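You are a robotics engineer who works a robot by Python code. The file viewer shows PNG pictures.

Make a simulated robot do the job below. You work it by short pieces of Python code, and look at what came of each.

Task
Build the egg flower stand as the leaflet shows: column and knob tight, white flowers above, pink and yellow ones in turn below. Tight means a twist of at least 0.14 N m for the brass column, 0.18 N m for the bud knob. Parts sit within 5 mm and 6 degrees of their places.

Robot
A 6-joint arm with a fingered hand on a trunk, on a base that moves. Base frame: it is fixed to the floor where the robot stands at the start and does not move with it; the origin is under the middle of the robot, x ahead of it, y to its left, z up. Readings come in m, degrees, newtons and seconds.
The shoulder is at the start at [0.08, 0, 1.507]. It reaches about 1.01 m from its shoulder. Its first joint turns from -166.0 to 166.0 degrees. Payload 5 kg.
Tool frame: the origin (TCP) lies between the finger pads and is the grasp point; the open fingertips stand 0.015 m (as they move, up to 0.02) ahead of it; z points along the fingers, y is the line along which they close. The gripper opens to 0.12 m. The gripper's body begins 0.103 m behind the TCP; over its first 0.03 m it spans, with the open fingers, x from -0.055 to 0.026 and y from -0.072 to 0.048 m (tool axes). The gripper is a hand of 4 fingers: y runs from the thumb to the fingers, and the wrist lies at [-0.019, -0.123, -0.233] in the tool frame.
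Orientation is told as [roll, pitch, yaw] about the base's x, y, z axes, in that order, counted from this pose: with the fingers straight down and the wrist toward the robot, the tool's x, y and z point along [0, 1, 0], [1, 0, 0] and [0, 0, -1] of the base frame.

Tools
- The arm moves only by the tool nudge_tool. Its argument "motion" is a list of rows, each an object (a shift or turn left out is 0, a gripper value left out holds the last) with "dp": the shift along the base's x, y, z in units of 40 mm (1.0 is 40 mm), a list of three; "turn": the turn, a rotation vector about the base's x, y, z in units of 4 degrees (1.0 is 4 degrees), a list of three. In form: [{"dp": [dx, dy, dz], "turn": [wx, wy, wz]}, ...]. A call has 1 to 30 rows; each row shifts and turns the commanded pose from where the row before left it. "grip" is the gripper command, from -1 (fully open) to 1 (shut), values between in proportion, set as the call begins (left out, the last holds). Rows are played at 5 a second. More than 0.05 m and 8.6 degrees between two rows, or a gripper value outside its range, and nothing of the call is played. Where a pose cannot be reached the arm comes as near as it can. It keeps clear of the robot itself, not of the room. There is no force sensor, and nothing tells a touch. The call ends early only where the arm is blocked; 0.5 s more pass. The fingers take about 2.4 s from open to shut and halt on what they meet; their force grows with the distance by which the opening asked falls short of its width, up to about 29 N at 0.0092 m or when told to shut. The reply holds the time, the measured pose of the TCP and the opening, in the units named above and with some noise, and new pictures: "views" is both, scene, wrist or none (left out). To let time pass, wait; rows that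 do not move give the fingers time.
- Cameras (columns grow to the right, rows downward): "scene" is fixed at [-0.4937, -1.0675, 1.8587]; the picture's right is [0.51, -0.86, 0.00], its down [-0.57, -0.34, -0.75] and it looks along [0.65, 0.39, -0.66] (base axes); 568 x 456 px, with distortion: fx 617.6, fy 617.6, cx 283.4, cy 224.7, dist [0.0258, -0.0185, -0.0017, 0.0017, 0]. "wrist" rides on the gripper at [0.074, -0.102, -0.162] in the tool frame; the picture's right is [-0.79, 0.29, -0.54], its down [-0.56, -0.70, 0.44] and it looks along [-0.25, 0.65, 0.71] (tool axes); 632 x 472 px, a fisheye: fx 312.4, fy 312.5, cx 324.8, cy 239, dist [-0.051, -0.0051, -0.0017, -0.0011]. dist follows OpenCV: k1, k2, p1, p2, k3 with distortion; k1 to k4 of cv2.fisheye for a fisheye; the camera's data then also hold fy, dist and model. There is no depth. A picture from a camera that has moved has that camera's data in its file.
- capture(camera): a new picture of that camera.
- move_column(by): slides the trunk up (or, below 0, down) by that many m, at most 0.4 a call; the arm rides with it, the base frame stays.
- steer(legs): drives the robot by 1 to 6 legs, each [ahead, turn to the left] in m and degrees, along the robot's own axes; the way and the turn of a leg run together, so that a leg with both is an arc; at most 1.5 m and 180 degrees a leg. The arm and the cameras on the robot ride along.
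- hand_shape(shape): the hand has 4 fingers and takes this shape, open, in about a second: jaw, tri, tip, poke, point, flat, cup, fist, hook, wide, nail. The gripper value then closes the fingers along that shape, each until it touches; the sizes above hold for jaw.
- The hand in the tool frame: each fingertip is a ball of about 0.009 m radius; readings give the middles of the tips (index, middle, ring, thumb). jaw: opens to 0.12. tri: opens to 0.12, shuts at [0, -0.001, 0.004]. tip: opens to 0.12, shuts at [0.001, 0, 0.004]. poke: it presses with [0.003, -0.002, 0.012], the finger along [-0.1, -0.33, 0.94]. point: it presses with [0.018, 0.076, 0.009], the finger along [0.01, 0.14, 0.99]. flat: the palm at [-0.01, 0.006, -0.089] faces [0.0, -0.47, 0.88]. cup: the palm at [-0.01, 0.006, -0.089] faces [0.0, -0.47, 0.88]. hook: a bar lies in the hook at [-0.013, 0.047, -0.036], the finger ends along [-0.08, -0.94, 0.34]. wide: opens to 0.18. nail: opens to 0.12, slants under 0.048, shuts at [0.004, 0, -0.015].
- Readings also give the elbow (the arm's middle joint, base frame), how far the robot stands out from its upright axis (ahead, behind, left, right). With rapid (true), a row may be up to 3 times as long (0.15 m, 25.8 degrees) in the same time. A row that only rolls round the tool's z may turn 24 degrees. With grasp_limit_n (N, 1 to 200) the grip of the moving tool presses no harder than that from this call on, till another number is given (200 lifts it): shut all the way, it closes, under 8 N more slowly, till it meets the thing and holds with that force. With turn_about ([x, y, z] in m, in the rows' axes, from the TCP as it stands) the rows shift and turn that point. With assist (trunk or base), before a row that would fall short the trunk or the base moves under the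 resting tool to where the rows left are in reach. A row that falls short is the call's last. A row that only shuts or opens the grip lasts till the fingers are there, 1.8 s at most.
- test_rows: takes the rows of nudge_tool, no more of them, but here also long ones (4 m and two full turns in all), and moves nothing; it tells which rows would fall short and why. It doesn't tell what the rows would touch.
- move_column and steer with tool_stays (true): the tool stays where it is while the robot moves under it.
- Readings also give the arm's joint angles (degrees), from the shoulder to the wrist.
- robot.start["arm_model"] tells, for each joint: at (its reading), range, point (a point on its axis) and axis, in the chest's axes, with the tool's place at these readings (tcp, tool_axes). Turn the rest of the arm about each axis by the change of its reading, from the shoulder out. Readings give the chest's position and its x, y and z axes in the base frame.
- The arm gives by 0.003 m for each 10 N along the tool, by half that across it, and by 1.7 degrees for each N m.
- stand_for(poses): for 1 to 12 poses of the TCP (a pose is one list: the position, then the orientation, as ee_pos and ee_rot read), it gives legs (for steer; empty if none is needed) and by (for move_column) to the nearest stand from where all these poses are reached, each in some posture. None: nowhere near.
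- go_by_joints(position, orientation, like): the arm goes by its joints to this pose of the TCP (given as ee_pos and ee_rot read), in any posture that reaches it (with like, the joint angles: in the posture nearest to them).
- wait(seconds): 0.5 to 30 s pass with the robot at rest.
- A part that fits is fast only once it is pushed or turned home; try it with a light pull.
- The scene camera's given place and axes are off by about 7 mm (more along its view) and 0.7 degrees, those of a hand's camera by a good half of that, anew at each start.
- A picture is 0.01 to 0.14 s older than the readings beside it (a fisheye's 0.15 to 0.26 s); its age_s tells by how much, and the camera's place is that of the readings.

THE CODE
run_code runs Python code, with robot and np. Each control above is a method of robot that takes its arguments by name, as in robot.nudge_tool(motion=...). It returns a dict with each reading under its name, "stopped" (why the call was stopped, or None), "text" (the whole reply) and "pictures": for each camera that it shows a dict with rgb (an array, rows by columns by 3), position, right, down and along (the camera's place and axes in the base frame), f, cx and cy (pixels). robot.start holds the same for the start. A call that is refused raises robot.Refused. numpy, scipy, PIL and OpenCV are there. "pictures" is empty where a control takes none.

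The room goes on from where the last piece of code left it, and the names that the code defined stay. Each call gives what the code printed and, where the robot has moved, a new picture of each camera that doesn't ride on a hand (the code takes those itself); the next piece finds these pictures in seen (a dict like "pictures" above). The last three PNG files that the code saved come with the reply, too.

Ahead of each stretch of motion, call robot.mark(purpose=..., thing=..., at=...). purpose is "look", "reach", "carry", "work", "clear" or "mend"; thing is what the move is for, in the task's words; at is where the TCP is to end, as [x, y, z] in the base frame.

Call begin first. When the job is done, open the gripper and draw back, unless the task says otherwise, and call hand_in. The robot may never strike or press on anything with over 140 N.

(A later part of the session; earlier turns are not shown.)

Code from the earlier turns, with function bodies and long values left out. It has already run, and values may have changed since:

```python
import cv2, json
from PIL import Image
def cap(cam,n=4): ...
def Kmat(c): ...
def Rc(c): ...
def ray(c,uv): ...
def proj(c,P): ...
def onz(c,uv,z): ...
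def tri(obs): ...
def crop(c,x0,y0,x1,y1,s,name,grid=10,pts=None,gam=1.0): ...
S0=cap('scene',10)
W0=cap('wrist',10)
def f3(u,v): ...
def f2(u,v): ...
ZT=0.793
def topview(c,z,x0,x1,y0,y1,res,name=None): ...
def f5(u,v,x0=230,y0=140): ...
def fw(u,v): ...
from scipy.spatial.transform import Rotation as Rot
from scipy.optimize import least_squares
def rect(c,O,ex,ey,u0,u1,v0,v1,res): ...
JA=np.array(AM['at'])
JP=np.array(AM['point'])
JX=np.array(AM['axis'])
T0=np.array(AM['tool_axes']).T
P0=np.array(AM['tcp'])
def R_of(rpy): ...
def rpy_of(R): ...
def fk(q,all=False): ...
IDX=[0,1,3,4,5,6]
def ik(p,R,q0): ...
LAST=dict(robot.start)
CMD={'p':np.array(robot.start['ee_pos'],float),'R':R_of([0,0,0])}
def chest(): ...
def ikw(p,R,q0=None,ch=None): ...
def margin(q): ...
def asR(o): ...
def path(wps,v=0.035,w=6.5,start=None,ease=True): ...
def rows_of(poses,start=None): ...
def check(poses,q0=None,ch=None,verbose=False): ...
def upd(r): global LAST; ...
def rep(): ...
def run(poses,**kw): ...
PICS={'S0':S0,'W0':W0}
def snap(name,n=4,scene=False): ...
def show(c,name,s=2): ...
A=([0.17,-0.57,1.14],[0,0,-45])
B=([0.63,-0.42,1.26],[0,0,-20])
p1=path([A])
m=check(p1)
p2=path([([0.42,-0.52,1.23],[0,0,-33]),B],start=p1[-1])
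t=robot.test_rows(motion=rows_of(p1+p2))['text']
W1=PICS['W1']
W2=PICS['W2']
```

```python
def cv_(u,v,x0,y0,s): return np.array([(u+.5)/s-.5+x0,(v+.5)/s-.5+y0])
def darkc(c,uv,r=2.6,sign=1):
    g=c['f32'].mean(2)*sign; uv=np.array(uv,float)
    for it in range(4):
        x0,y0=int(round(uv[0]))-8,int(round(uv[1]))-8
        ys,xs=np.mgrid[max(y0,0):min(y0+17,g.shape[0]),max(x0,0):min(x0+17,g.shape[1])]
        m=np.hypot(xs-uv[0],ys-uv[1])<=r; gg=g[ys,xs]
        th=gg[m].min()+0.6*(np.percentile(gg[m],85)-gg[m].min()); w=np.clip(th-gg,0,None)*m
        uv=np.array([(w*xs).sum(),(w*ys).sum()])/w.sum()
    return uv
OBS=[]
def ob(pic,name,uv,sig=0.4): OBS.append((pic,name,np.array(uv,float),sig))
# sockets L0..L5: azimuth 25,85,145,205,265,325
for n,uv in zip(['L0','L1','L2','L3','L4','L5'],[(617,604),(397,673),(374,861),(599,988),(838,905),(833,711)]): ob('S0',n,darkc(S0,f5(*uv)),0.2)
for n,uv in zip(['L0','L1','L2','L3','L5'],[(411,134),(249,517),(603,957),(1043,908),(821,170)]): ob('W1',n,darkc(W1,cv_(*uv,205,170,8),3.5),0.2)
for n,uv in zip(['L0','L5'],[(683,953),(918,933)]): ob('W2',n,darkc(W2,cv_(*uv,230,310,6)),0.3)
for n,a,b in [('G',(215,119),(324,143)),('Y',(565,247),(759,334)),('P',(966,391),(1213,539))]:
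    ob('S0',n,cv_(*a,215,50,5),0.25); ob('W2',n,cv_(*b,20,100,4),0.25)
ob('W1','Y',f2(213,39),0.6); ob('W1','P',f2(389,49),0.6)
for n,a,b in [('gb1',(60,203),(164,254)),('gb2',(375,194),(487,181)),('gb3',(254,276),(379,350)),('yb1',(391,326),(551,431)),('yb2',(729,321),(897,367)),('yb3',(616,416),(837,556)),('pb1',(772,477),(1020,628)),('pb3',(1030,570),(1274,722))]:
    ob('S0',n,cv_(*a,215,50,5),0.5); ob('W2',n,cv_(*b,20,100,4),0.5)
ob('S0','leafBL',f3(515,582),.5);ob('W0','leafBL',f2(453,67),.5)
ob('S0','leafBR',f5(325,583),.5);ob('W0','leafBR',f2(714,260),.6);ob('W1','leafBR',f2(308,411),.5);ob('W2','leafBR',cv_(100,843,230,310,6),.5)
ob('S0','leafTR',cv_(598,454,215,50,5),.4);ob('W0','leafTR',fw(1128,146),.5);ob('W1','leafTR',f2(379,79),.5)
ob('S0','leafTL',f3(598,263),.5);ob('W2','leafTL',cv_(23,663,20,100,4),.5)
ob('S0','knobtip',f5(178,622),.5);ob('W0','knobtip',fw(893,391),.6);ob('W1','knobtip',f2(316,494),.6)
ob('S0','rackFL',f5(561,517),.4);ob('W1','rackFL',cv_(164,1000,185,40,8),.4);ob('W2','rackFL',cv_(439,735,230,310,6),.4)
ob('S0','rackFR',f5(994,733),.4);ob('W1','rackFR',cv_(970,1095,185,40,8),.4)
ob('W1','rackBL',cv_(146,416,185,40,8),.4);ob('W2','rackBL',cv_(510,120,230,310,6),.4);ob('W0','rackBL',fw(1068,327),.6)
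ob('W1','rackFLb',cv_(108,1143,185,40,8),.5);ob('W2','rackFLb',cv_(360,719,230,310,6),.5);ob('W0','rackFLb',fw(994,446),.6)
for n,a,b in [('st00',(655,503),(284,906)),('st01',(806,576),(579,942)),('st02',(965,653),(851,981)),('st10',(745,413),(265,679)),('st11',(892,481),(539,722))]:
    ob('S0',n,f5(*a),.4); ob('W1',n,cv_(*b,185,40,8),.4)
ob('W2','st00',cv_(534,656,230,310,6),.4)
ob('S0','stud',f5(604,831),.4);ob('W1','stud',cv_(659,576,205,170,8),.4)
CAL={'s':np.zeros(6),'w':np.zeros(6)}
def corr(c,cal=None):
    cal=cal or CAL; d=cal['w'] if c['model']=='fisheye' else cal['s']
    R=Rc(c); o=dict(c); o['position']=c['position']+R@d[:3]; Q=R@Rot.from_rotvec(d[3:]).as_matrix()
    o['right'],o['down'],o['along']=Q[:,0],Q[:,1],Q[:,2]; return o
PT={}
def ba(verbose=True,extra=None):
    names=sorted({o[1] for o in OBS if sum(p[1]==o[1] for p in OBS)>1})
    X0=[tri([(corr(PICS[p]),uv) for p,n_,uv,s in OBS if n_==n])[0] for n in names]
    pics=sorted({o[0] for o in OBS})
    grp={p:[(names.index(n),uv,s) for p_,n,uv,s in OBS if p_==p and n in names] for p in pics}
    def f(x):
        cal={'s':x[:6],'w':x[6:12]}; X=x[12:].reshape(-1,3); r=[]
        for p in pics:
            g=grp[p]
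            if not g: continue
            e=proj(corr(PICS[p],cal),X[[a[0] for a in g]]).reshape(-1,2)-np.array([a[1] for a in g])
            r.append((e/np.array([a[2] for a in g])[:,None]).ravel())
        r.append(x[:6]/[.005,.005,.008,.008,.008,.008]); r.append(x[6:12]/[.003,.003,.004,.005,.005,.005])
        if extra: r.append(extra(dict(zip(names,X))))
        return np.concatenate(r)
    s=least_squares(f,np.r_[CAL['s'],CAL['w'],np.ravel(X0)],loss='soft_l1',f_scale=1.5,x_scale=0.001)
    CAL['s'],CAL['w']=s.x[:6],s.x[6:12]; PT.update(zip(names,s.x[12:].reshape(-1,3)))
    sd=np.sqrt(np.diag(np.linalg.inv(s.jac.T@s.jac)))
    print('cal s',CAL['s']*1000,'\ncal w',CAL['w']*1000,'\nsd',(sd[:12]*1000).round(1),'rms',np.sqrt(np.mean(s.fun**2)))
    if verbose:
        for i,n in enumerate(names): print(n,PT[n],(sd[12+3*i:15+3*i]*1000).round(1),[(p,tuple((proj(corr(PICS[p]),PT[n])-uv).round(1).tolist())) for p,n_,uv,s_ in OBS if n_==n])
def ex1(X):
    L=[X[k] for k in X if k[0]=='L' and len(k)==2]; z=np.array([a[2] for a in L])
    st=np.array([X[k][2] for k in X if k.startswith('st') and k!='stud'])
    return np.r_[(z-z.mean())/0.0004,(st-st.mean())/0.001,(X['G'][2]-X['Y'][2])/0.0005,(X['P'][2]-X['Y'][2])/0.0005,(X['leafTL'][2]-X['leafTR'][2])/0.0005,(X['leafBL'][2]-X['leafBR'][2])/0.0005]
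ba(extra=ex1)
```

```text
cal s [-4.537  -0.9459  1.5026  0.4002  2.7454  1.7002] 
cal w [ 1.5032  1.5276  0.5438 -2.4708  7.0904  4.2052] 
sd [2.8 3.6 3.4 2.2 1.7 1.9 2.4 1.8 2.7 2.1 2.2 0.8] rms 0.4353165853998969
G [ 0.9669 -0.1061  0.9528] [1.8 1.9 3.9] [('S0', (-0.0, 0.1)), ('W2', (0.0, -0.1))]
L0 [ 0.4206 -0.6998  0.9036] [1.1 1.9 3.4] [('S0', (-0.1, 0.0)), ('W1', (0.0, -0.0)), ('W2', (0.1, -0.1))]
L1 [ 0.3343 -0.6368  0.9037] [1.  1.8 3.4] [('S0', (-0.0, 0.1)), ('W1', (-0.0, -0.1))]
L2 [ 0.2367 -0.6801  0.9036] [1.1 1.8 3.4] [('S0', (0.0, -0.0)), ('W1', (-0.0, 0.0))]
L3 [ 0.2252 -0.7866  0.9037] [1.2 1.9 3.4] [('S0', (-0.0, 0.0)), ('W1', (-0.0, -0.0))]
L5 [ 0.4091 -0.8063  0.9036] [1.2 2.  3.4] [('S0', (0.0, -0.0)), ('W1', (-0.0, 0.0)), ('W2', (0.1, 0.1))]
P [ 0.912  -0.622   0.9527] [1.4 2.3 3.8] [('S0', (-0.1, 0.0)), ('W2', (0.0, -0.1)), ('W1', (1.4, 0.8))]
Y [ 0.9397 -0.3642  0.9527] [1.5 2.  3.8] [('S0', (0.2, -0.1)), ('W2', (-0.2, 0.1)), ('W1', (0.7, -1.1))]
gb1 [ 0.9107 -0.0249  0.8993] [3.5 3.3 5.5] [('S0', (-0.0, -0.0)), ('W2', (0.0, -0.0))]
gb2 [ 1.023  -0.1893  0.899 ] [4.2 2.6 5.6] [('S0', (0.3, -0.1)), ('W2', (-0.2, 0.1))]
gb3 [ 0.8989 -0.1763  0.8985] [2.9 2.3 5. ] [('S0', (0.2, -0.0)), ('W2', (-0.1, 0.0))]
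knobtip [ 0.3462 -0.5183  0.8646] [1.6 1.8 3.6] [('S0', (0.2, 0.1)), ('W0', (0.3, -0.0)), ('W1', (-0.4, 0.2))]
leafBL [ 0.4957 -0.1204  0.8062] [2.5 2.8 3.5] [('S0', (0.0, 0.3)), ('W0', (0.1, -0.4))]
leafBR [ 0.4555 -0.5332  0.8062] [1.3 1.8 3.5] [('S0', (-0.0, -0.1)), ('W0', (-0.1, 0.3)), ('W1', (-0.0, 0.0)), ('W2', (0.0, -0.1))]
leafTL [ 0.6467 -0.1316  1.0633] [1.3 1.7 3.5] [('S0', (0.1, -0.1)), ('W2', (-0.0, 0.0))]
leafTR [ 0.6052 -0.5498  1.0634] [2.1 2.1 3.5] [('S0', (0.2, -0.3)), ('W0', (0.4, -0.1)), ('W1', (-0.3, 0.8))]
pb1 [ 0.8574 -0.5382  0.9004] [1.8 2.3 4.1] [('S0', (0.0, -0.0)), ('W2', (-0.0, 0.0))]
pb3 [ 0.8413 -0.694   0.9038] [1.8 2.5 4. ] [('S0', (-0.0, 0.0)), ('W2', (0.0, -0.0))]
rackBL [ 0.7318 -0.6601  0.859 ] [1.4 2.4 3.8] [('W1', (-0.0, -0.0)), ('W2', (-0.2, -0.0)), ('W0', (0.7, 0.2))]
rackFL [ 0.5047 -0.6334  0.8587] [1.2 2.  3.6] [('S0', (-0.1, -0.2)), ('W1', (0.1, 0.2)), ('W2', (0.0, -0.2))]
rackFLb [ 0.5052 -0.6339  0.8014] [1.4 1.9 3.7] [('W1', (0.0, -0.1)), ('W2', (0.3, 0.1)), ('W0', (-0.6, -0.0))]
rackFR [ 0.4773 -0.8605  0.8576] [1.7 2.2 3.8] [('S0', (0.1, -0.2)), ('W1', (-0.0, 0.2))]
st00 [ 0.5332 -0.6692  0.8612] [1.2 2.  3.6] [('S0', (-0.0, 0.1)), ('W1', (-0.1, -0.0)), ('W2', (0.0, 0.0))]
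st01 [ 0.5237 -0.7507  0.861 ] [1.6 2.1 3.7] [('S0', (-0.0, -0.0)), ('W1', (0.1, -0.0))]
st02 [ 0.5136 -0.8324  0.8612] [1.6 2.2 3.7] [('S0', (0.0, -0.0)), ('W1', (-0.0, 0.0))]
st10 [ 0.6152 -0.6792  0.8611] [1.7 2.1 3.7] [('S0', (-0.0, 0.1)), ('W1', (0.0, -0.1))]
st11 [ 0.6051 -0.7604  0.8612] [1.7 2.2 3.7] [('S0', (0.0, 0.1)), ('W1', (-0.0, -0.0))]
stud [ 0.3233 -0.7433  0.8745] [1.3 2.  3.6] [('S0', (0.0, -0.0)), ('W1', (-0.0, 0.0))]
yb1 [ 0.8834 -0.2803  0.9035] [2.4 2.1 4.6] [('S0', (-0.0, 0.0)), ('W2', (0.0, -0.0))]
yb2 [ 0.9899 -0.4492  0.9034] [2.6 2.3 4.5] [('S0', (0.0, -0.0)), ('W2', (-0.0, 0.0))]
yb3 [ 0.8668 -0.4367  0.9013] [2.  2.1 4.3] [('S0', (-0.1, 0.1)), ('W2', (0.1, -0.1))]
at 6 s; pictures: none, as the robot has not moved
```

```python
ZT=0.801
c=corr(W2)
foot=onz(c,(121.1,277.5),ZT+0.008); print('foot',foot)
def zon(c,uv,xy):
    d=ray(c,uv); t=((np.array(xy)-c['position'][:2])@d[:2])/(d[:2]@d[:2]); return c['position']+t*d
print('collar',zon(c,(118.9,253.8),foot[:2]),'top',zon(c,(118.5,246.5),foot[:2]))
# fast analytic-free IK (damped Newton)
def fkJ(q):
    R=np.eye(3);t=np.zeros(3);ax=[];pt=[]
    for i in IDX:
        a=JX[i]/np.linalg.norm(JX[i]); ax.append(R@a); pt.append(R@JP[i]+t)
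        th=np.radians(q[i]-JA[i]); K=np.array([[0,-a[2],a[1]],[a[2],0,-a[0]],[-a[1],a[0],0]]); Ri=np.eye(3)+np.sin(th)*K+(1-np.cos(th))*K@K
        t=R@(JP[i]-Ri@JP[i])+t; R=R@Ri
    P=R@P0+t; ax=np.array(ax); pt=np.array(pt)
    return P,R@T0,np.r_[np.cross(ax,P-pt).T,ax.T],pt
def ik(p,R,q0):
    q=np.array(q0,float)
    for it in range(40):
        P,Q,J,_=fkJ(q); e=np.r_[(p-P)*3,Rot.from_matrix(R@Q.T).as_rotvec()]
        if np.linalg.norm(e)<1e-5: break
        J=J.copy(); J[:3]*=3
        dq=J.T@np.linalg.solve(J@J.T+1e-5*np.eye(6),e); m=np.abs(dq).max()
        if m>0.35: dq*=0.35/m
        q[IDX]+=np.degrees(dq)
    return q,np.linalg.norm(e)
def stand(sx,sy,h,z=1.5063):
    R=Rot.from_euler('z',h,degrees=True).as_matrix(); return np.array([sx,sy,z])-R@np.array([.08,0,0]),R
def seed(p,ch):
    d=ch[1].T@(np.array(p)-ch[0])-[.08,0,0]; az=np.degrees(np.arctan2(d[1],d[0]))
    return np.array([-az,30,0,90,0,-85,0.]),az+np.degrees(np.arctan2(ch[1][1,0],ch[1][0,0]))
def yawrange(p,ch,mm=3):
    q0,az=seed(p,ch); q0,e=ikw(p,R_of([0,0,az]),q0,ch); out=[]
    for sg in (-1,1):
        q=q0; y=az
        while abs(y-az)<260:
            qn,e=ikw(p,R_of([0,0,y+sg*5]),q,ch)
            if e>1e-3 or margin(qn)<mm: break
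            q=qn; y+=sg*5
        out.append((round(y),q.round(0).tolist()))
    return out
for sx,sy in [(0.13,-0.28),(0.16,-0.32),(0.16,-0.38)]:
  for z in (1.5063,1.555):
    ch=stand(sx,sy,-15,z); print(sx,sy,z)
    for n,p in [('col',[0.323,-0.743,0.985]),('knob',[0.323,-0.743,1.06]),('pickcol',[0.755,-0.235,0.915]),('far',[0.677,-0.852,0.98]),('white',[0.323,-0.743,1.2]),('tier',[0.475,0.035,0.82])]:
        print('  ',n,yawrange(p,ch))
```

```text
foot [ 0.7596 -0.2399  0.809 ]
collar [ 0.7595 -0.2395  0.9274] top [ 0.7595 -0.2395  0.9561]
0.13 -0.28 1.5063
   col [(-147, [38.0, 16.0, 0.0, 97.0, -40.0, -110.0, 79.0]), (18, [66.0, 22.0, 0.0, 86.0, 39.0, -110.0, -85.0])]
   knob [(-132, [39.0, 16.0, 0.0, 110.0, -39.0, -112.0, 59.0]), (-2, [67.0, 20.0, 0.0, 103.0, 39.0, -110.0, -61.0])]
   pickcol [(-101, [-30.0, 48.0, 0.0, 28.0, -33.0, -94.0, 119.0]), (94, [-8.0, 52.0, 0.0, 20.0, 37.0, -82.0, -109.0])]
   far [(-86, [26.0, 57.0, 0.0, 23.0, -31.0, -56.0, 58.0]), (-26, [36.0, 55.0, 0.0, 26.0, 20.0, -48.0, -34.0])]
   white [(-67, [55.0, 23.0, 0.0, 131.0, 2.0, -117.0, -1.0]), (-67, [55.0, 23.0, 0.0, 131.0, 2.0, -117.0, -1.0])]
   tier [(-118, [-63.0, 36.0, 0.0, 35.0, -9.0, -107.0, 166.0]), (207, [-56.0, 40.0, 0.0, 27.0, 8.0, -103.0, -167.0])]
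0.13 -0.28 1.555
   col [(-162, [38.0, 19.0, 0.0, 84.0, -38.0, -111.0, 98.0]), (38, [64.0, 27.0, 0.0, 70.0, 35.0, -112.0, -107.0])]
   knob [(-142, [38.0, 15.0, 0.0, 102.0, -40.0, -111.0, 72.0]), (13, [66.0, 22.0, 0.0, 92.0, 40.0, -111.0, -78.0])]
   pickcol [(-91, [-30.0, 49.0, 0.0, 17.0, -36.0, -81.0, 117.0]), (79, [-8.0, 46.0, 0.0, 24.0, 39.0, -72.0, -99.0])]
   far [(-61, [30.0, 60.0, 0.0, 7.0, -18.0, -32.0, 28.0]), (-46, [33.0, 58.0, 0.0, 12.0, 2.0, -32.0, -3.0])]
   white [(-97, [46.0, 18.0, 0.0, 127.0, -23.0, -112.0, 22.0]), (-37, [63.0, 20.0, 0.0, 123.0, 25.0, -111.0, -25.0])]
   tier [(-98, [-67.0, 39.0, 0.0, 19.0, -18.0, -91.0, 155.0]), (162, [-47.0, 37.0, 0.0, 23.0, 27.0, -87.0, -138.0])]
0.16 -0.32 1.5063
   col [(-144, [38.0, 8.0, 0.0, 107.0, -40.0, -110.0, 75.0]), (11, [69.0, 15.0, 0.0, 98.0, 40.0, -111.0, -80.0])]
   knob [(-124, [40.0, 7.0, 0.0, 122.0, -37.0, -110.0, 50.0]), (-9, [70.0, 13.0, 0.0, 114.0, 39.0, -111.0, -56.0])]
   pickcol [(-112, [-33.0, 51.0, 0.0, 23.0, -28.0, -99.0, 132.0]), (108, [-13.0, 49.0, 0.0, 27.0, 34.0, -91.0, -114.0])]
   far [(-116, [22.0, 59.0, 0.0, 18.0, -38.0, -73.0, 89.0]), (4, [40.0, 56.0, 0.0, 25.0, 35.0, -64.0, -70.0])]
   white [(-69, [57.0, 19.0, 0.0, 139.0, 2.0, -121.0, -1.0]), (-69, [57.0, 19.0, 0.0, 139.0, 2.0, -121.0, -1.0])]
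   tier [(-112, [-69.0, 38.0, 0.0, 31.0, -9.0, -105.0, 166.0]), (213, [-62.0, 46.0, 0.0, 15.0, 8.0, -97.0, -168.0])]
0.16 -0.32 1.555
   col [(-154, [38.0, 9.0, 0.0, 97.0, -39.0, -110.0, 88.0]), (26, [68.0, 17.0, 0.0, 86.0, 38.0, -112.0, -97.0])]
   knob [(-139, [38.0, 8.0, 0.0, 112.0, -40.0, -111.0, 68.0]), (1, [70.0, 13.0, 0.0, 105.0, 40.0, -110.0, -69.0])]
   pickcol [(-97, [-35.0, 46.0, 0.0, 24.0, -33.0, -89.0, 123.0]), (93, [-12.0, 44.0, 0.0, 28.0, 37.0, -80.0, -106.0])]
   far [(-101, [23.0, 50.0, 0.0, 27.0, -37.0, -64.0, 76.0]), (-6, [39.0, 54.0, 0.0, 19.0, 35.0, -52.0, -65.0])]
   white [(-79, [54.0, 11.0, 0.0, 137.0, -7.0, -112.0, 6.0]), (-59, [61.0, 12.0, 0.0, 136.0, 11.0, -112.0, -10.0])]
   tier [(-87, [-74.0, 39.0, 0.0, 19.0, -20.0, -90.0, 151.0]), (163, [-53.0, 37.0, 0.0, 23.0, 29.0, -85.0, -135.0])]
0.16 -0.38 1.5063
   col [(-136, [33.0, -1.0, 0.0, 118.0, -40.0, -110.0, 71.0]), (9, [69.0, 6.0, 0.0, 110.0, 40.0, -112.0, -76.0])]
   knob [(-116, [36.0, -1.0, 0.0, 132.0, -35.0, -109.0, 46.0]), (-16, [69.0, 4.0, 0.0, 126.0, 36.0, -110.0, -49.0])]
   pickcol [(-101, [-39.0, 52.0, 0.0, 21.0, -29.0, -95.0, 129.0]), (109, [-18.0, 49.0, 0.0, 26.0, 35.0, -87.0, -111.0])]
   far [(-127, [17.0, 53.0, 0.0, 30.0, -37.0, -88.0, 98.0]), (28, [38.0, 56.0, 0.0, 23.0, 38.0, -76.0, -89.0])]
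   white [(-66, [55.0, 14.0, 0.0, 148.0, 3.0, -125.0, -2.0]), (-66, [55.0, 14.0, 0.0, 148.0, 3.0, -125.0, -2.0])]
   tier [(-77, [-78.0, 42.0, 0.0, 23.0, -23.0, -95.0, 144.0]), (163, [-57.0, 40.0, 0.0, 26.0, 31.0, -88.0, -128.0])]
0.16 -0.38 1.555
   col [(-146, [33.0, 0.0, 0.0, 108.0, -39.0, -109.0, 85.0]), (19, [68.0, 7.0, 0.0, 100.0, 39.0, -111.0, -89.0])]
   knob [(-131, [33.0, -1.0, 0.0, 122.0, -40.0, -111.0, 64.0]), (-1, [69.0, 5.0, 0.0, 116.0, 40.0, -110.0, -66.0])]
   pickcol [(-86, [-40.0, 46.0, 0.0, 23.0, -34.0, -86.0, 119.0]), (94, [-17.0, 44.0, 0.0, 28.0, 38.0, -77.0, -102.0])]
   far [(-117, [17.0, 49.0, 0.0, 29.0, -38.0, -78.0, 93.0]), (18, [37.0, 53.0, 0.0, 21.0, 38.0, -66.0, -84.0])]
   white [(-66, [55.0, 6.0, 0.0, 146.0, 3.0, -114.0, -2.0]), (-66, [55.0, 6.0, 0.0, 146.0, 3.0, -114.0, -2.0])]
   tier [(-57, [-80.0, 41.0, 0.0, 16.0, -31.0, -80.0, 135.0]), (143, [-55.0, 37.0, 0.0, 23.0, 38.0, -74.0, -118.0])]
at 6 s; pictures: none, as the robot has not moved
```

```python
for sx,sy in [(0.16,-0.22),(0.20,-0.20),(0.20,-0.25),(0.24,-0.22),(0.12,-0.2)]:
  for z in (1.48,1.555):
    ch=stand(sx,sy,-15,z); o=[]
    for n,p in [('col',[0.323,-0.743,0.985]),('knob',[0.323,-0.743,1.045]),('pickcol',[0.76,-0.24,0.91]),('far',[0.677,-0.852,0.975]),('white',[0.33,-0.70,1.19]),('tier',[0.475,0.035,0.82])]:
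        y=yawrange(p,ch); o.append((n,y[0][0],y[1][0]))
    print(sx,sy,z,o)
```

```text
0.16 -0.22 1.48 [('col', -153, 17), ('knob', -138, 2), ('pickcol', -127, 108), ('far', -76, -46), ('white', -70, -70), ('tier', -71, 159)]
0.16 -0.22 1.555 [('col', -178, 87), ('knob', -158, 22), ('pickcol', -107, 83), ('far', -51, -51), ('white', -105, -30), ('tier', -121, 204)]
0.2 -0.2 1.48 [('col', -162, 13), ('knob', -147, -2), ('pickcol', -114, 136), ('far', -89, -39), ('white', -75, -75), ('tier', -64, 151)]
0.2 -0.2 1.555 [('col', -187, 68), ('knob', -162, 18), ('pickcol', -129, 101), ('far', -54, -54), ('white', -115, -35), ('tier', -119, 206)]
0.2 -0.25 1.48 [('col', -151, 4), ('knob', -136, -11), ('pickcol', -109, 141), ('far', -112, -12), ('white', -74, -74), ('tier', -59, 161)]
0.2 -0.25 1.555 [('col', -171, 29), ('knob', -156, 9), ('pickcol', -124, 106), ('far', -92, -32), ('white', -99, -44), ('tier', -114, 211)]
0.24 -0.22 1.48 [('col', -161, 4), ('knob', -146, -11), ('pickcol', -97, 108), ('far', -115, -15), ('white', -79, -79), ('tier', -53, 157)]
0.24 -0.22 1.555 [('col', -181, 34), ('knob', -161, 9), ('pickcol', -157, 133), ('far', -95, -35), ('white', -109, -44), ('tier', -103, 212)]
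0.12 -0.2 1.48 [('col', -160, 30), ('knob', -140, 10), ('pickcol', -109, 81), ('far', -49, -49), ('white', -67, -67), ('tier', -76, 159)]
0.12 -0.2 1.555 [('col', -210, 50), ('knob', -160, 40), ('pickcol', -89, 61), ('far', -49, -49), ('white', -112, -17), ('tier', -126, 199)]
at 6 s; pictures: none, as the robot has not moved
```

```python
s=corr(seen['scene'] if 'scene' in seen else S0); w=corr(W0)
S1=cap('scene',6); PICS['S1']=S1
crop(S1,0,190,200,456,4,'a.png',20)
def line2d(c,uv):
    d=ray(c,uv); n=np.array([-d[1],d[0]]); n/=np.linalg.norm(n); return n,n@c['position'][:2]
A_=[];b_=[]
for c,uv in [(corr(S0),f5(270,660,0,100)),(corr(S0),f5(372,990,0,100)),(w,f2(178,230)),(w,f2(177,355))]:
    n,b=line2d(c,uv);A_.append(n);b_.append(b)
print('leg',np.linalg.lstsq(np.array(A_),np.array(b_),rcond=None)[0])
print('edge',onz(corr(S1),(15,207),ZT),onz(corr(S1),f3(700,1003),ZT),onz(corr(W1),f2(200,744),ZT))
COL=np.array([0.7596,-0.2399])
for yaw in (-60,-70,-80):
  for z in (1.06,1.10):
    tgt=([COL[0],COL[1],z],[0,0,yaw])
    ch0=(chest()[0]+[0,0,0.05],chest()[1])
    for nm,ch in [('now',ch0),('turned',stand(0.027,-0.075,-70,1.556)),('end',stand(0.203,-0.218,-15,1.556))]:
        q,e=ikw(tgt[0],R_of(tgt[1]),seed(tgt[0],ch)[0],ch); print(yaw,z,nm,q.round(0),round(e,4))
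```

```text
leg [0.2898 0.1517]
edge [0.2419 0.2085 0.801 ] [ 0.1823 -0.5363  0.801 ] [ 0.186  -0.3783  0.801 ]
-60 1.06 now [ 13.  37.   0.  65. -27. -77.  47.] 0.0
-60 1.06 turned [-64.  45.   0.  51. -30. -74.  57.] 0.0
-60 1.06 end [-24.  18.   0.  98. -35. -99.  58.] 0.0
-60 1.1 now [ 13.  38.   0.  70. -26. -82.  44.] 0.0
-60 1.1 turned [-64.  45.   0.  57. -30. -80.  53.] 0.0
-60 1.1 end [ -24.   20.    0.  102.  -35. -104.   55.] 0.0
-70 1.06 now [ 12.  40.   0.  60. -31. -80.  58.] 0.0
-70 1.06 turned [-65.  49.   0.  43. -34. -77.  69.] 0.0
-70 1.06 end [ -25.   20.    0.   94.  -38. -104.   67.] 0.0
-70 1.1 now [ 12.  41.   0.  65. -31. -85.  55.] 0.0
-70 1.1 turned [-65.  49.   0.  50. -33. -83.  65.] 0.0
-70 1.1 end [ -25.   22.    0.   98.  -39. -108.   63.] 0.0
-80 1.06 now [ 11.  44.   0.  54. -34. -84.  69.] 0.0
-80 1.06 turned [-66.  56.   0.  30. -37. -78.  81.] 0.0
-80 1.06 end [ -25.   23.    0.   89.  -39. -108.   76.] 0.0
-80 1.1 now [ 11.  44.   0.  59. -34. -89.  65.] 0.0
-80 1.1 turned [-66.  54.   0.  40. -36. -85.  76.] 0.0
-80 1.1 end [ -25.   25.    0.   94.  -41. -113.   72.] 0.0
at 6 s; pictures: a.png
```

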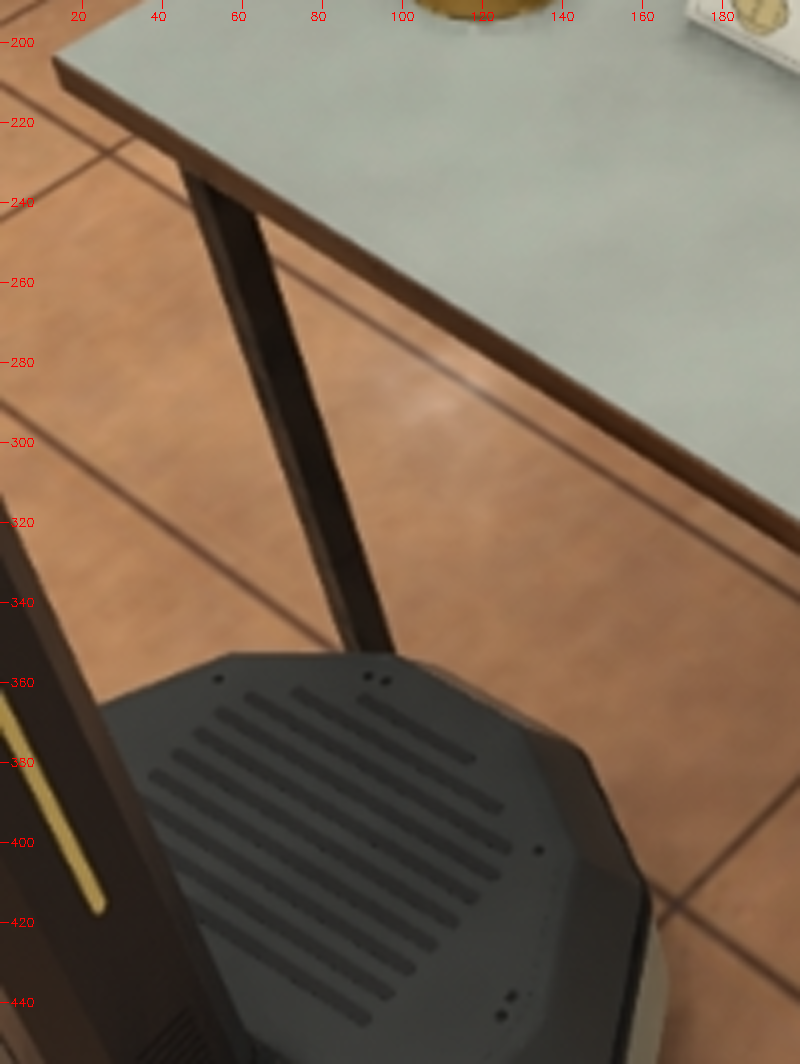

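```python
def G(w): return float(np.clip(1-w/0.06,-1,1))
tgt=[COL[0],COL[1],1.03]
ps=path([([0.735,-0.29,1.18],[0,0,-58]),(tgt,[0,0,-75])])
m=check(ps); print(len(ps),m[:2],m[2][-1])
p2=path([([COL[0],COL[1],0.905],[0,0,-75])],start=ps[-1]); m2=check(p2,m[2][-1]); print(m2[:2],m2[2][-1]); print(fkJ(m2[2][-1])[3]+chest()[0])
print(robot.test_rows(motion=rows_of(ps+p2))['text'])
robot.mark(purpose='reach',thing='brass column',at=[COL[0],COL[1],0.905])
upd(robot.hand_shape(shape='tri')); print(LAST['fingertips'])
run(ps,grip=G(0.07)); print(LAST['fingertips'])
show(snap('W3'),'a.png')
```

```text
12 (np.float64(12.1), np.float64(0.0)) [ 11.3394  41.9845   0.      60.101  -32.8031 -84.6118  61.6616]
(np.float64(29.8), np.float64(0.0)) [ 11.3404  45.6508   0.      31.8239 -36.772  -64.2865  76.1621]
[[ 0.0799 -0.0001  1.6114]
 [ 0.0799 -0.0001  1.5064]
 [ 0.3918 -0.0628  1.2495]
 [ 0.4878 -0.082   1.1881]
 [ 0.709  -0.1263  1.1379]
 [ 0.7199 -0.167   1.0821]]
every row is in reach
fingertips at the last pose, as now bent (base frame): [[0.785, -0.302, 0.902], [0.764, -0.309, 0.901], [0.743, -0.314, 0.906], [0.742, -0.172, 0.904]]
[[0.0109, 0.0678, 0.0033], [-0.0115, 0.0697, 0.0048], [-0.0327, -0.009, -0.0593], [0.0003, -0.0698, 0.0023]]
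t 9.9 pos [0.7585, -0.2366, 1.0288] rot [0.1, 0.2, -75.1] w 0.0698 err mm [-1.1  3.3 -1.2] deg [ 0.22 -0.05 -0.1 ] q [11.1, 41.6, 0.0, 60.6, -32.8, -85.0, 62.0] stopped None
[[0.0109, 0.0443, 0.0054], [-0.0114, 0.0439, 0.0052], [-0.0333, -0.008, -0.0652], [0.0002, -0.0453, 0.0043]]
at 10 s; pictures: scene, a.png
```

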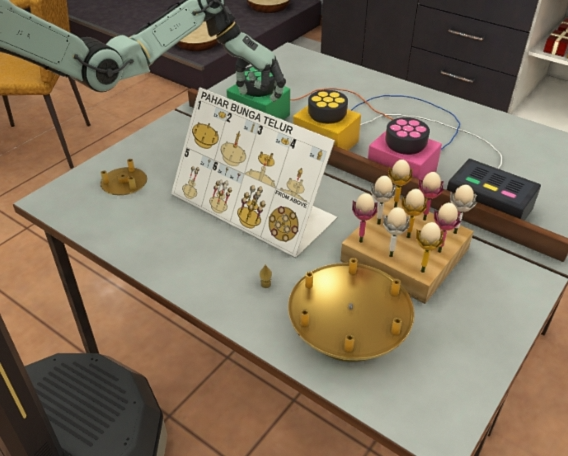

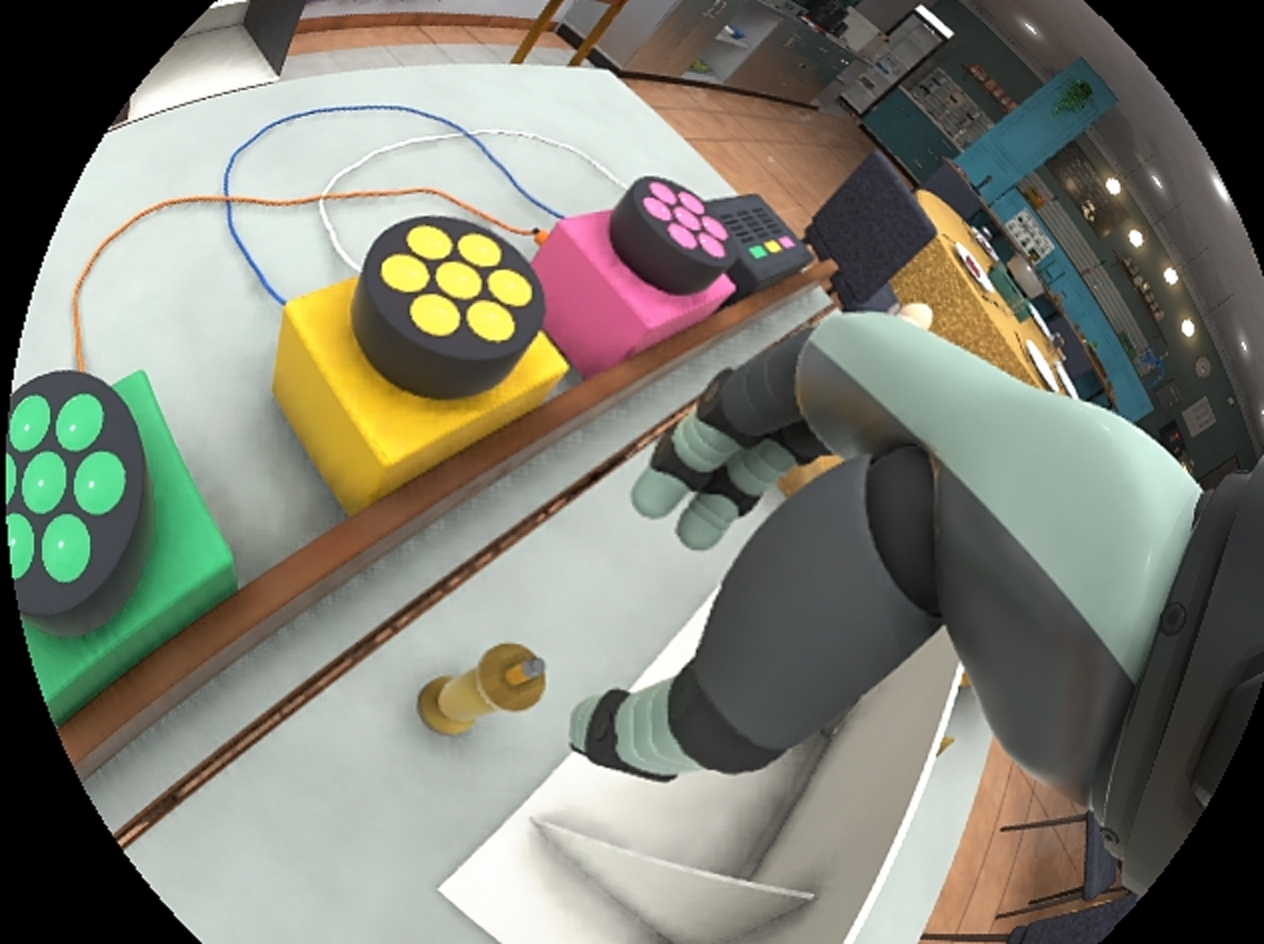

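```python
W3=PICS['W3']
MT=[];MR=[]
for k in ('W0','W1','W2','W3'):
    c=PICS[k]; R=R_of(c.get('ee_rot',[0.1,0,0])); p=c.get('ee_pos',np.array(robot.start['ee_pos']))
    MT.append(R.T@(c['position']-p)); MR.append(R.T@Rc(c))
    if 'cmd_p' in c: print(k,MT[-1],'vs cmd',c['position']-c['cmd_p']-c['cmd_R']@np.array([0.074,-0.102,-0.162]),np.degrees(Rot.from_matrix(Rc(c)@np.array(MR).mean(0).T@c['cmd_R'].T).as_rotvec()))
MP=np.array([0.074,-0.1017,-0.1616]); MQ=Rot.from_matrix(np.array(MR)).mean().as_matrix(); print(np.mean(MT,0),MQ.T)
def toolpose(c):
    R=Rc(c)@MQ.T; R=Rot.from_matrix(R).as_matrix(); return c['position']-R@MP,R
for k in ('W1','W2','W3'):
    c=PICS[k]; p,R=toolpose(c); print(k,(p-c['cmd_p'])*1000,np.degrees(Rot.from_matrix(R@c['cmd_R'].T).as_rotvec()))
crop(W3,200,310,285,380,14,'a.png',10)
ob('W3','Y',f2(457,280),.4);ob('W3','P',f2(686,218),.4);ob('W3','G',f2(44,483),.5)
ob('W3','yb1',f2(389,467),.7);ob('W3','yb3',f2(569,368),.5);ob('W3','gb2',f2(144,371),.6);ob('W3','gb3',f2(236,556),.7);ob('W3','pb1',f2(648,330),.6);ob('W3','pb3',f2(735,287),.6)
ba(verbose=False,extra=ex1)
for n in ('Y','P','G','yb1','yb3','gb2','gb3','pb1','pb3','rackFLb','L0','stud'): print(n,PT[n],[(p,(proj(corr(PICS[p]),PT[n])-uv).round(1).tolist()) for p,n_,uv,s_ in OBS if n_==n])
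```

```text
W1 [ 0.0748 -0.1005 -0.1607] vs cmd [ 0.0022  0.003  -0.0002] [ 0.184  -0.1055  0.1349]
W2 [ 0.073  -0.1006 -0.1602] vs cmd [0.0019 0.0006 0.0007] [-0.1284  0.3412 -0.1949]
W3 [ 0.0757 -0.1009 -0.1622] vs cmd [ 0.0009  0.002  -0.0005] [ 0.1354 -0.0026 -0.215 ]
[ 0.0747 -0.1008 -0.1611] [[-0.7888  0.2879 -0.5431]
 [-0.56   -0.7009  0.4418]
 [-0.2534  0.6526  0.714 ]]
W1 [ 2.564   3.8898 -0.2104] [ 0.2015 -0.0733  0.1711]
W2 [0.3666 0.2046 0.8513] [-0.1007  0.3559 -0.1567]
W3 [ 0.4112  2.8652 -0.3788] [ 0.1354 -0.0026 -0.215 ]
cal s [ -6.7866 -17.3954   8.4766  -6.9617   0.0638   1.2149] 
cal w [-7.4959 -0.4539 -2.8148  1.8292  8.5595  1.1635] 
sd [3.  4.9 4.3 2.5 1.8 1.8 2.8 2.  3.2 2.  2.2 0.7] rms 1.466739787112271
Y [ 0.9428 -0.3532  0.9494] [('S0', [-0.0, -0.0]), ('W2', [-1.0, 0.1]), ('W1', [0.3, -0.1]), ('W3', [0.4, -2.8])]
P [ 0.9158 -0.612   0.9496] [('S0', [0.0, 0.3]), ('W2', [-0.9, -0.1]), ('W1', [1.2, 2.0]), ('W3', [0.4, -3.3])]
G [ 0.9688 -0.0971  0.9497] [('S0', [0.2, 0.0]), ('W2', [0.7, 0.2]), ('W3', [-1.4, 0.6])]
yb1 [ 0.8865 -0.2691  0.8981] [('S0', [-0.3, 0.6]), ('W2', [-0.7, 0.1]), ('W3', [0.1, -1.4])]
yb3 [ 0.8711 -0.426   0.8937] [('S0', [-0.2, 1.4]), ('W2', [-1.4, 0.2]), ('W3', [0.2, -1.7])]
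gb2 [ 1.0192 -0.1818  0.9003] [('S0', [0.1, -0.6]), ('W2', [0.1, 1.2]), ('W3', [-0.3, -0.1])]
gb3 [ 0.8984 -0.169   0.8996] [('S0', [0.4, -0.7]), ('W2', [0.6, 0.2]), ('W3', [-0.3, 0.7])]
pb1 [ 0.8619 -0.5278  0.894 ] [('S0', [0.0, 1.0]), ('W2', [-1.7, 0.0]), ('W3', [0.5, -3.8])]
pb3 [ 0.8456 -0.684   0.8997] [('S0', [0.1, 0.7]), ('W2', [-1.4, -0.1]), ('W3', [0.9, -3.8])]
rackFLb [ 0.5087 -0.6249  0.8021] [('W1', [-0.0, 0.3]), ('W2', [0.1, -0.2]), ('W0', [0.1, -0.3])]
L0 [ 0.4245 -0.6902  0.9053] [('S0', [-0.2, -0.0]), ('W1', [0.1, 0.0]), ('W2', [0.1, -0.3])]
stud [ 0.3281 -0.7339  0.8762] [('S0', [0.0, -0.0]), ('W1', [-0.0, 0.1])]
at 10 s; pictures: a.png
```

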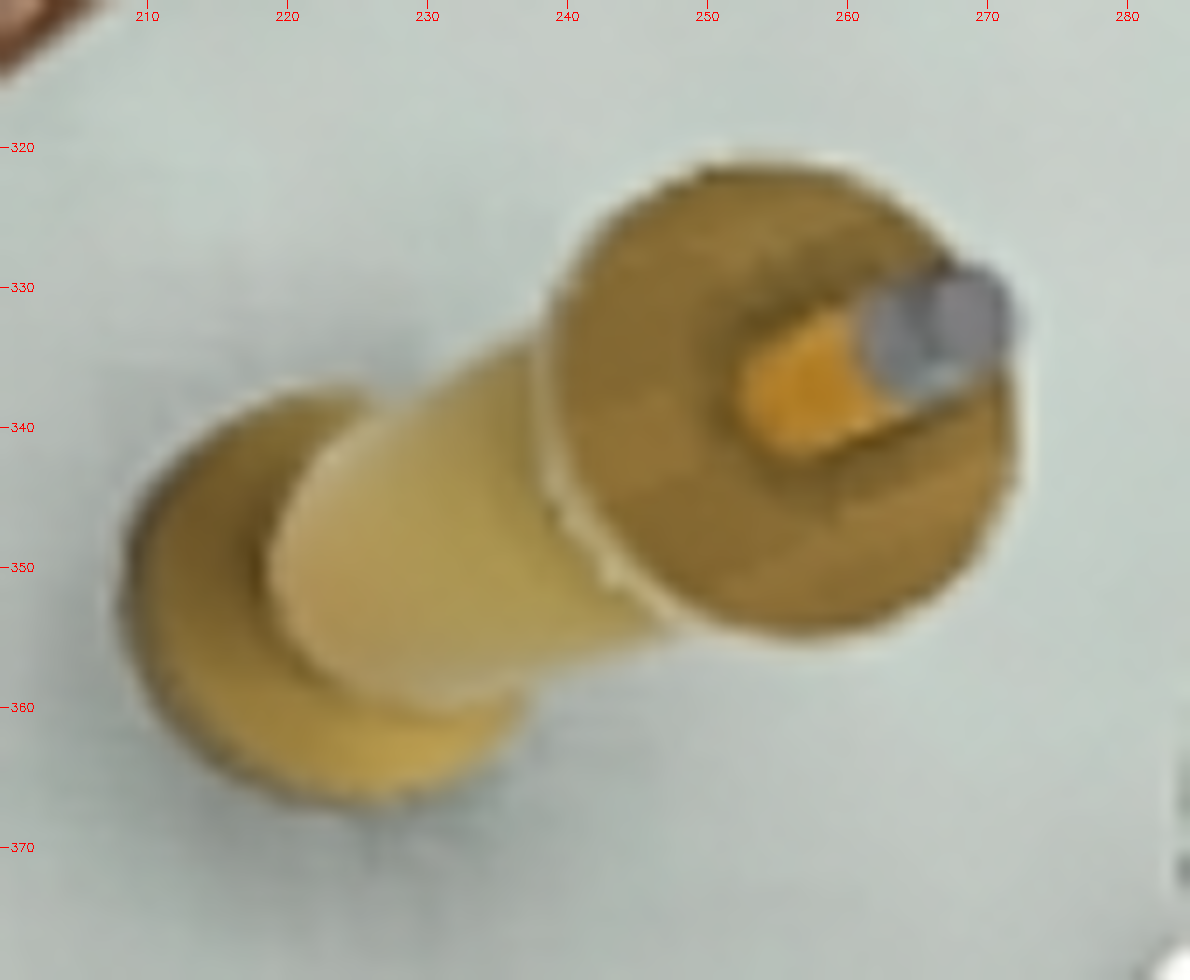

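```python
for i in range(4):
    r=robot.capture(camera='wrist'); c=r['pictures']['wrist']; print(c['position'],c['along'],c['age_s'],np.abs(c['rgb'].astype(float)-W3['f32']).mean(), r['taken'])
print(r['text']); print(W3['position'],W3['along'])
print(cv2.phaseCorrelate(c['rgb'][100:260,120:380].mean(2),W3['f32'][100:260,120:380].mean(2).astype(float)))
tp=np.array(W3['tips'])
p,R=toolpose(W3)
uv=proj(W3,p+tp@R.T); print(uv)
crop(W3,270,190,390,400,6,'a.png',10,pts=uv)
crop(W3,130,80,420,270,5,'b.png',20)
```

```text
[ 0.8056 -0.1202  1.1915] [-0.0785 -0.694  -0.7157] 0.232 7.568555902703283 
[ 0.8056 -0.1202  1.1915] [-0.0785 -0.694  -0.7157] 0.232 5.128702598691268 
[ 0.8056 -0.1202  1.1915] [-0.0785 -0.694  -0.7157] 0.232 5.235947780340413 
[ 0.8056 -0.1202  1.1915] [-0.0785 -0.694  -0.7157] 0.232 8.436604939927054 
taken
[ 0.8056 -0.1202  1.1915] [-0.0785 -0.694  -0.7157]
((-0.004883283940131378, 0.0007978661315064528), 0.9985263100950248)
[[326.3016 248.2076]
 [349.445  264.6835]
 [434.6257 307.6084]
 [298.5793 364.9116]]
at 10 s; pictures: a.png, b.png
```

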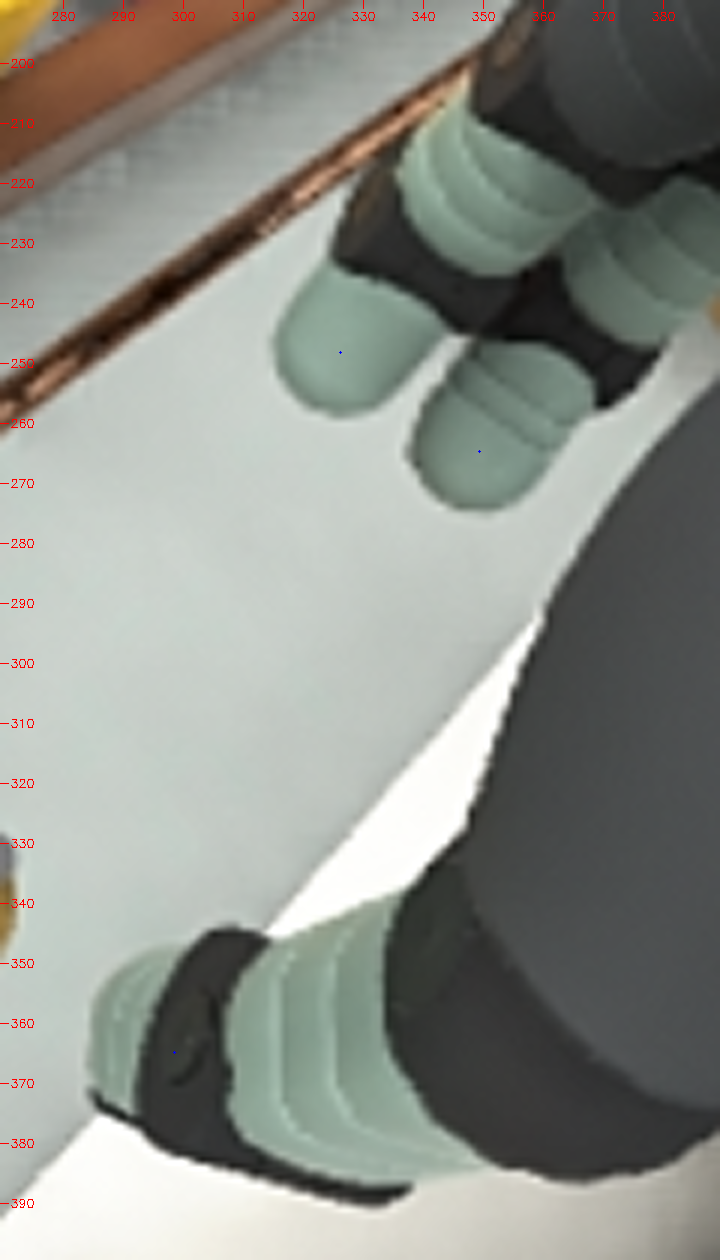

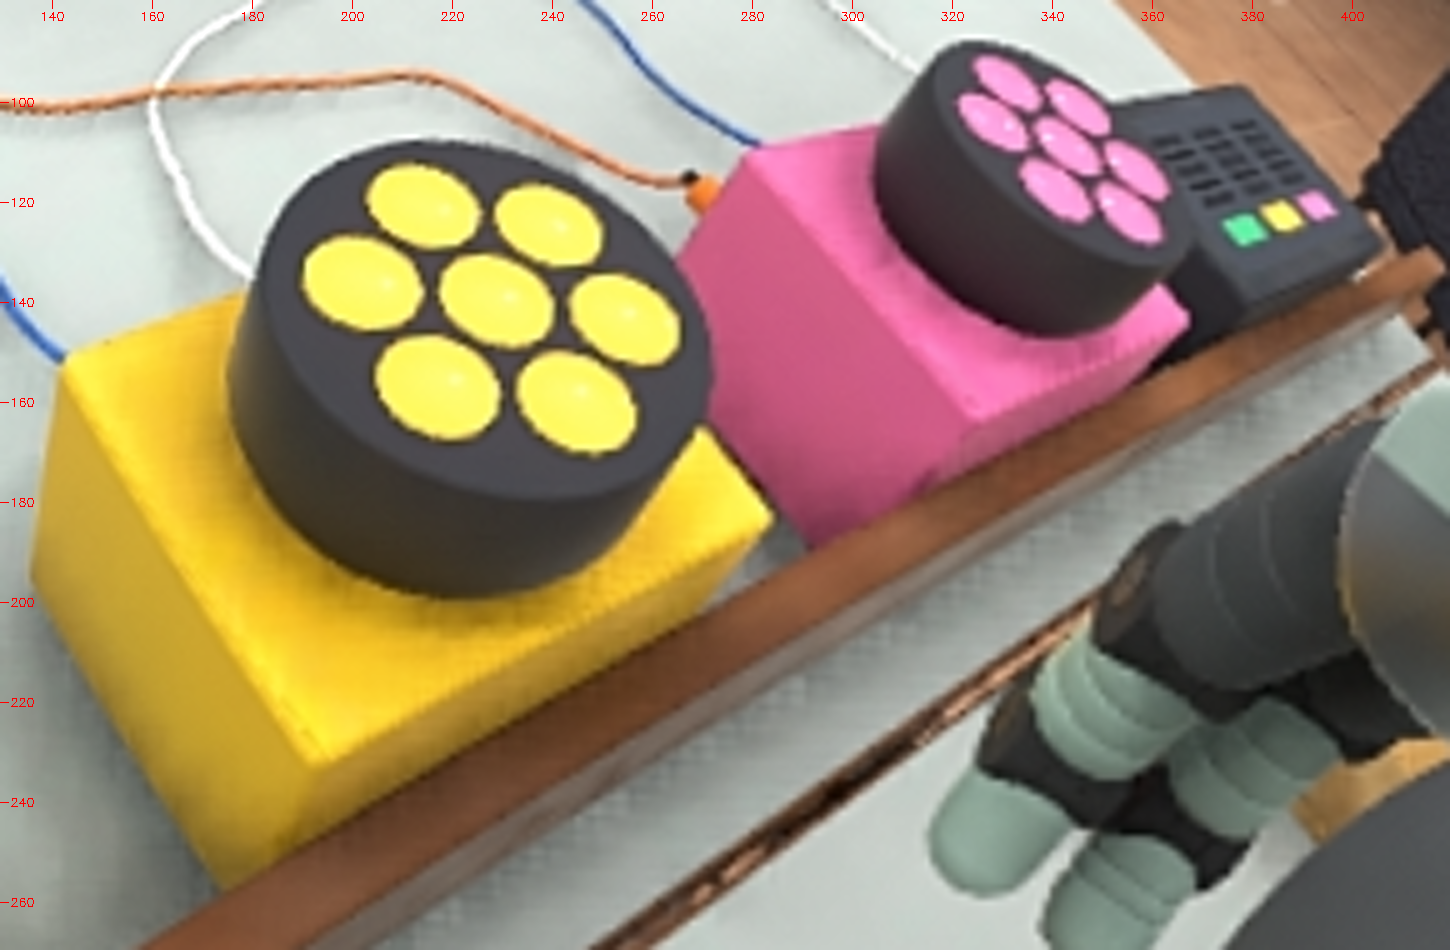

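```python
upd(robot.wait(seconds=0.5)); rep()
W4=snap('W4',6)
print(W4['position']-W3['position'],W4['along']-W3['along'],W4['age_s'])
for box in [(100,260,120,380),(300,400,190,280),(30,130,420,560)]:
    a,b,c_,d=box; print(cv2.phaseCorrelate(W3['f32'][a:b,c_:d].mean(2).astype(float),W4['f32'][a:b,c_:d].mean(2).astype(float)))
crop(W4,200,310,285,380,14,'a.png',10)
```

```text
t 10.5 pos [0.7586, -0.2366, 1.0292] rot [0.1, 0.2, -75.1] w 0.0698 err mm [-1.   3.3 -0.8] deg [ 0.22 -0.05 -0.1 ] q [11.1, 41.6, 0.0, 60.7, -32.8, -85.0, 62.0] stopped None
[-0.0002  0.0001  0.0004] [ 0.0013  0.     -0.0001] 0.206
((1.276640139344181, -4.8936588267277585), 0.6447806659146664)
((-0.4825089942123739, 1.0897902541865108), 0.18592942310918492)
((-1.4412962214355076, -5.408802621326103), 0.6617127335934042)
at 10 s; pictures: scene, a.png
```

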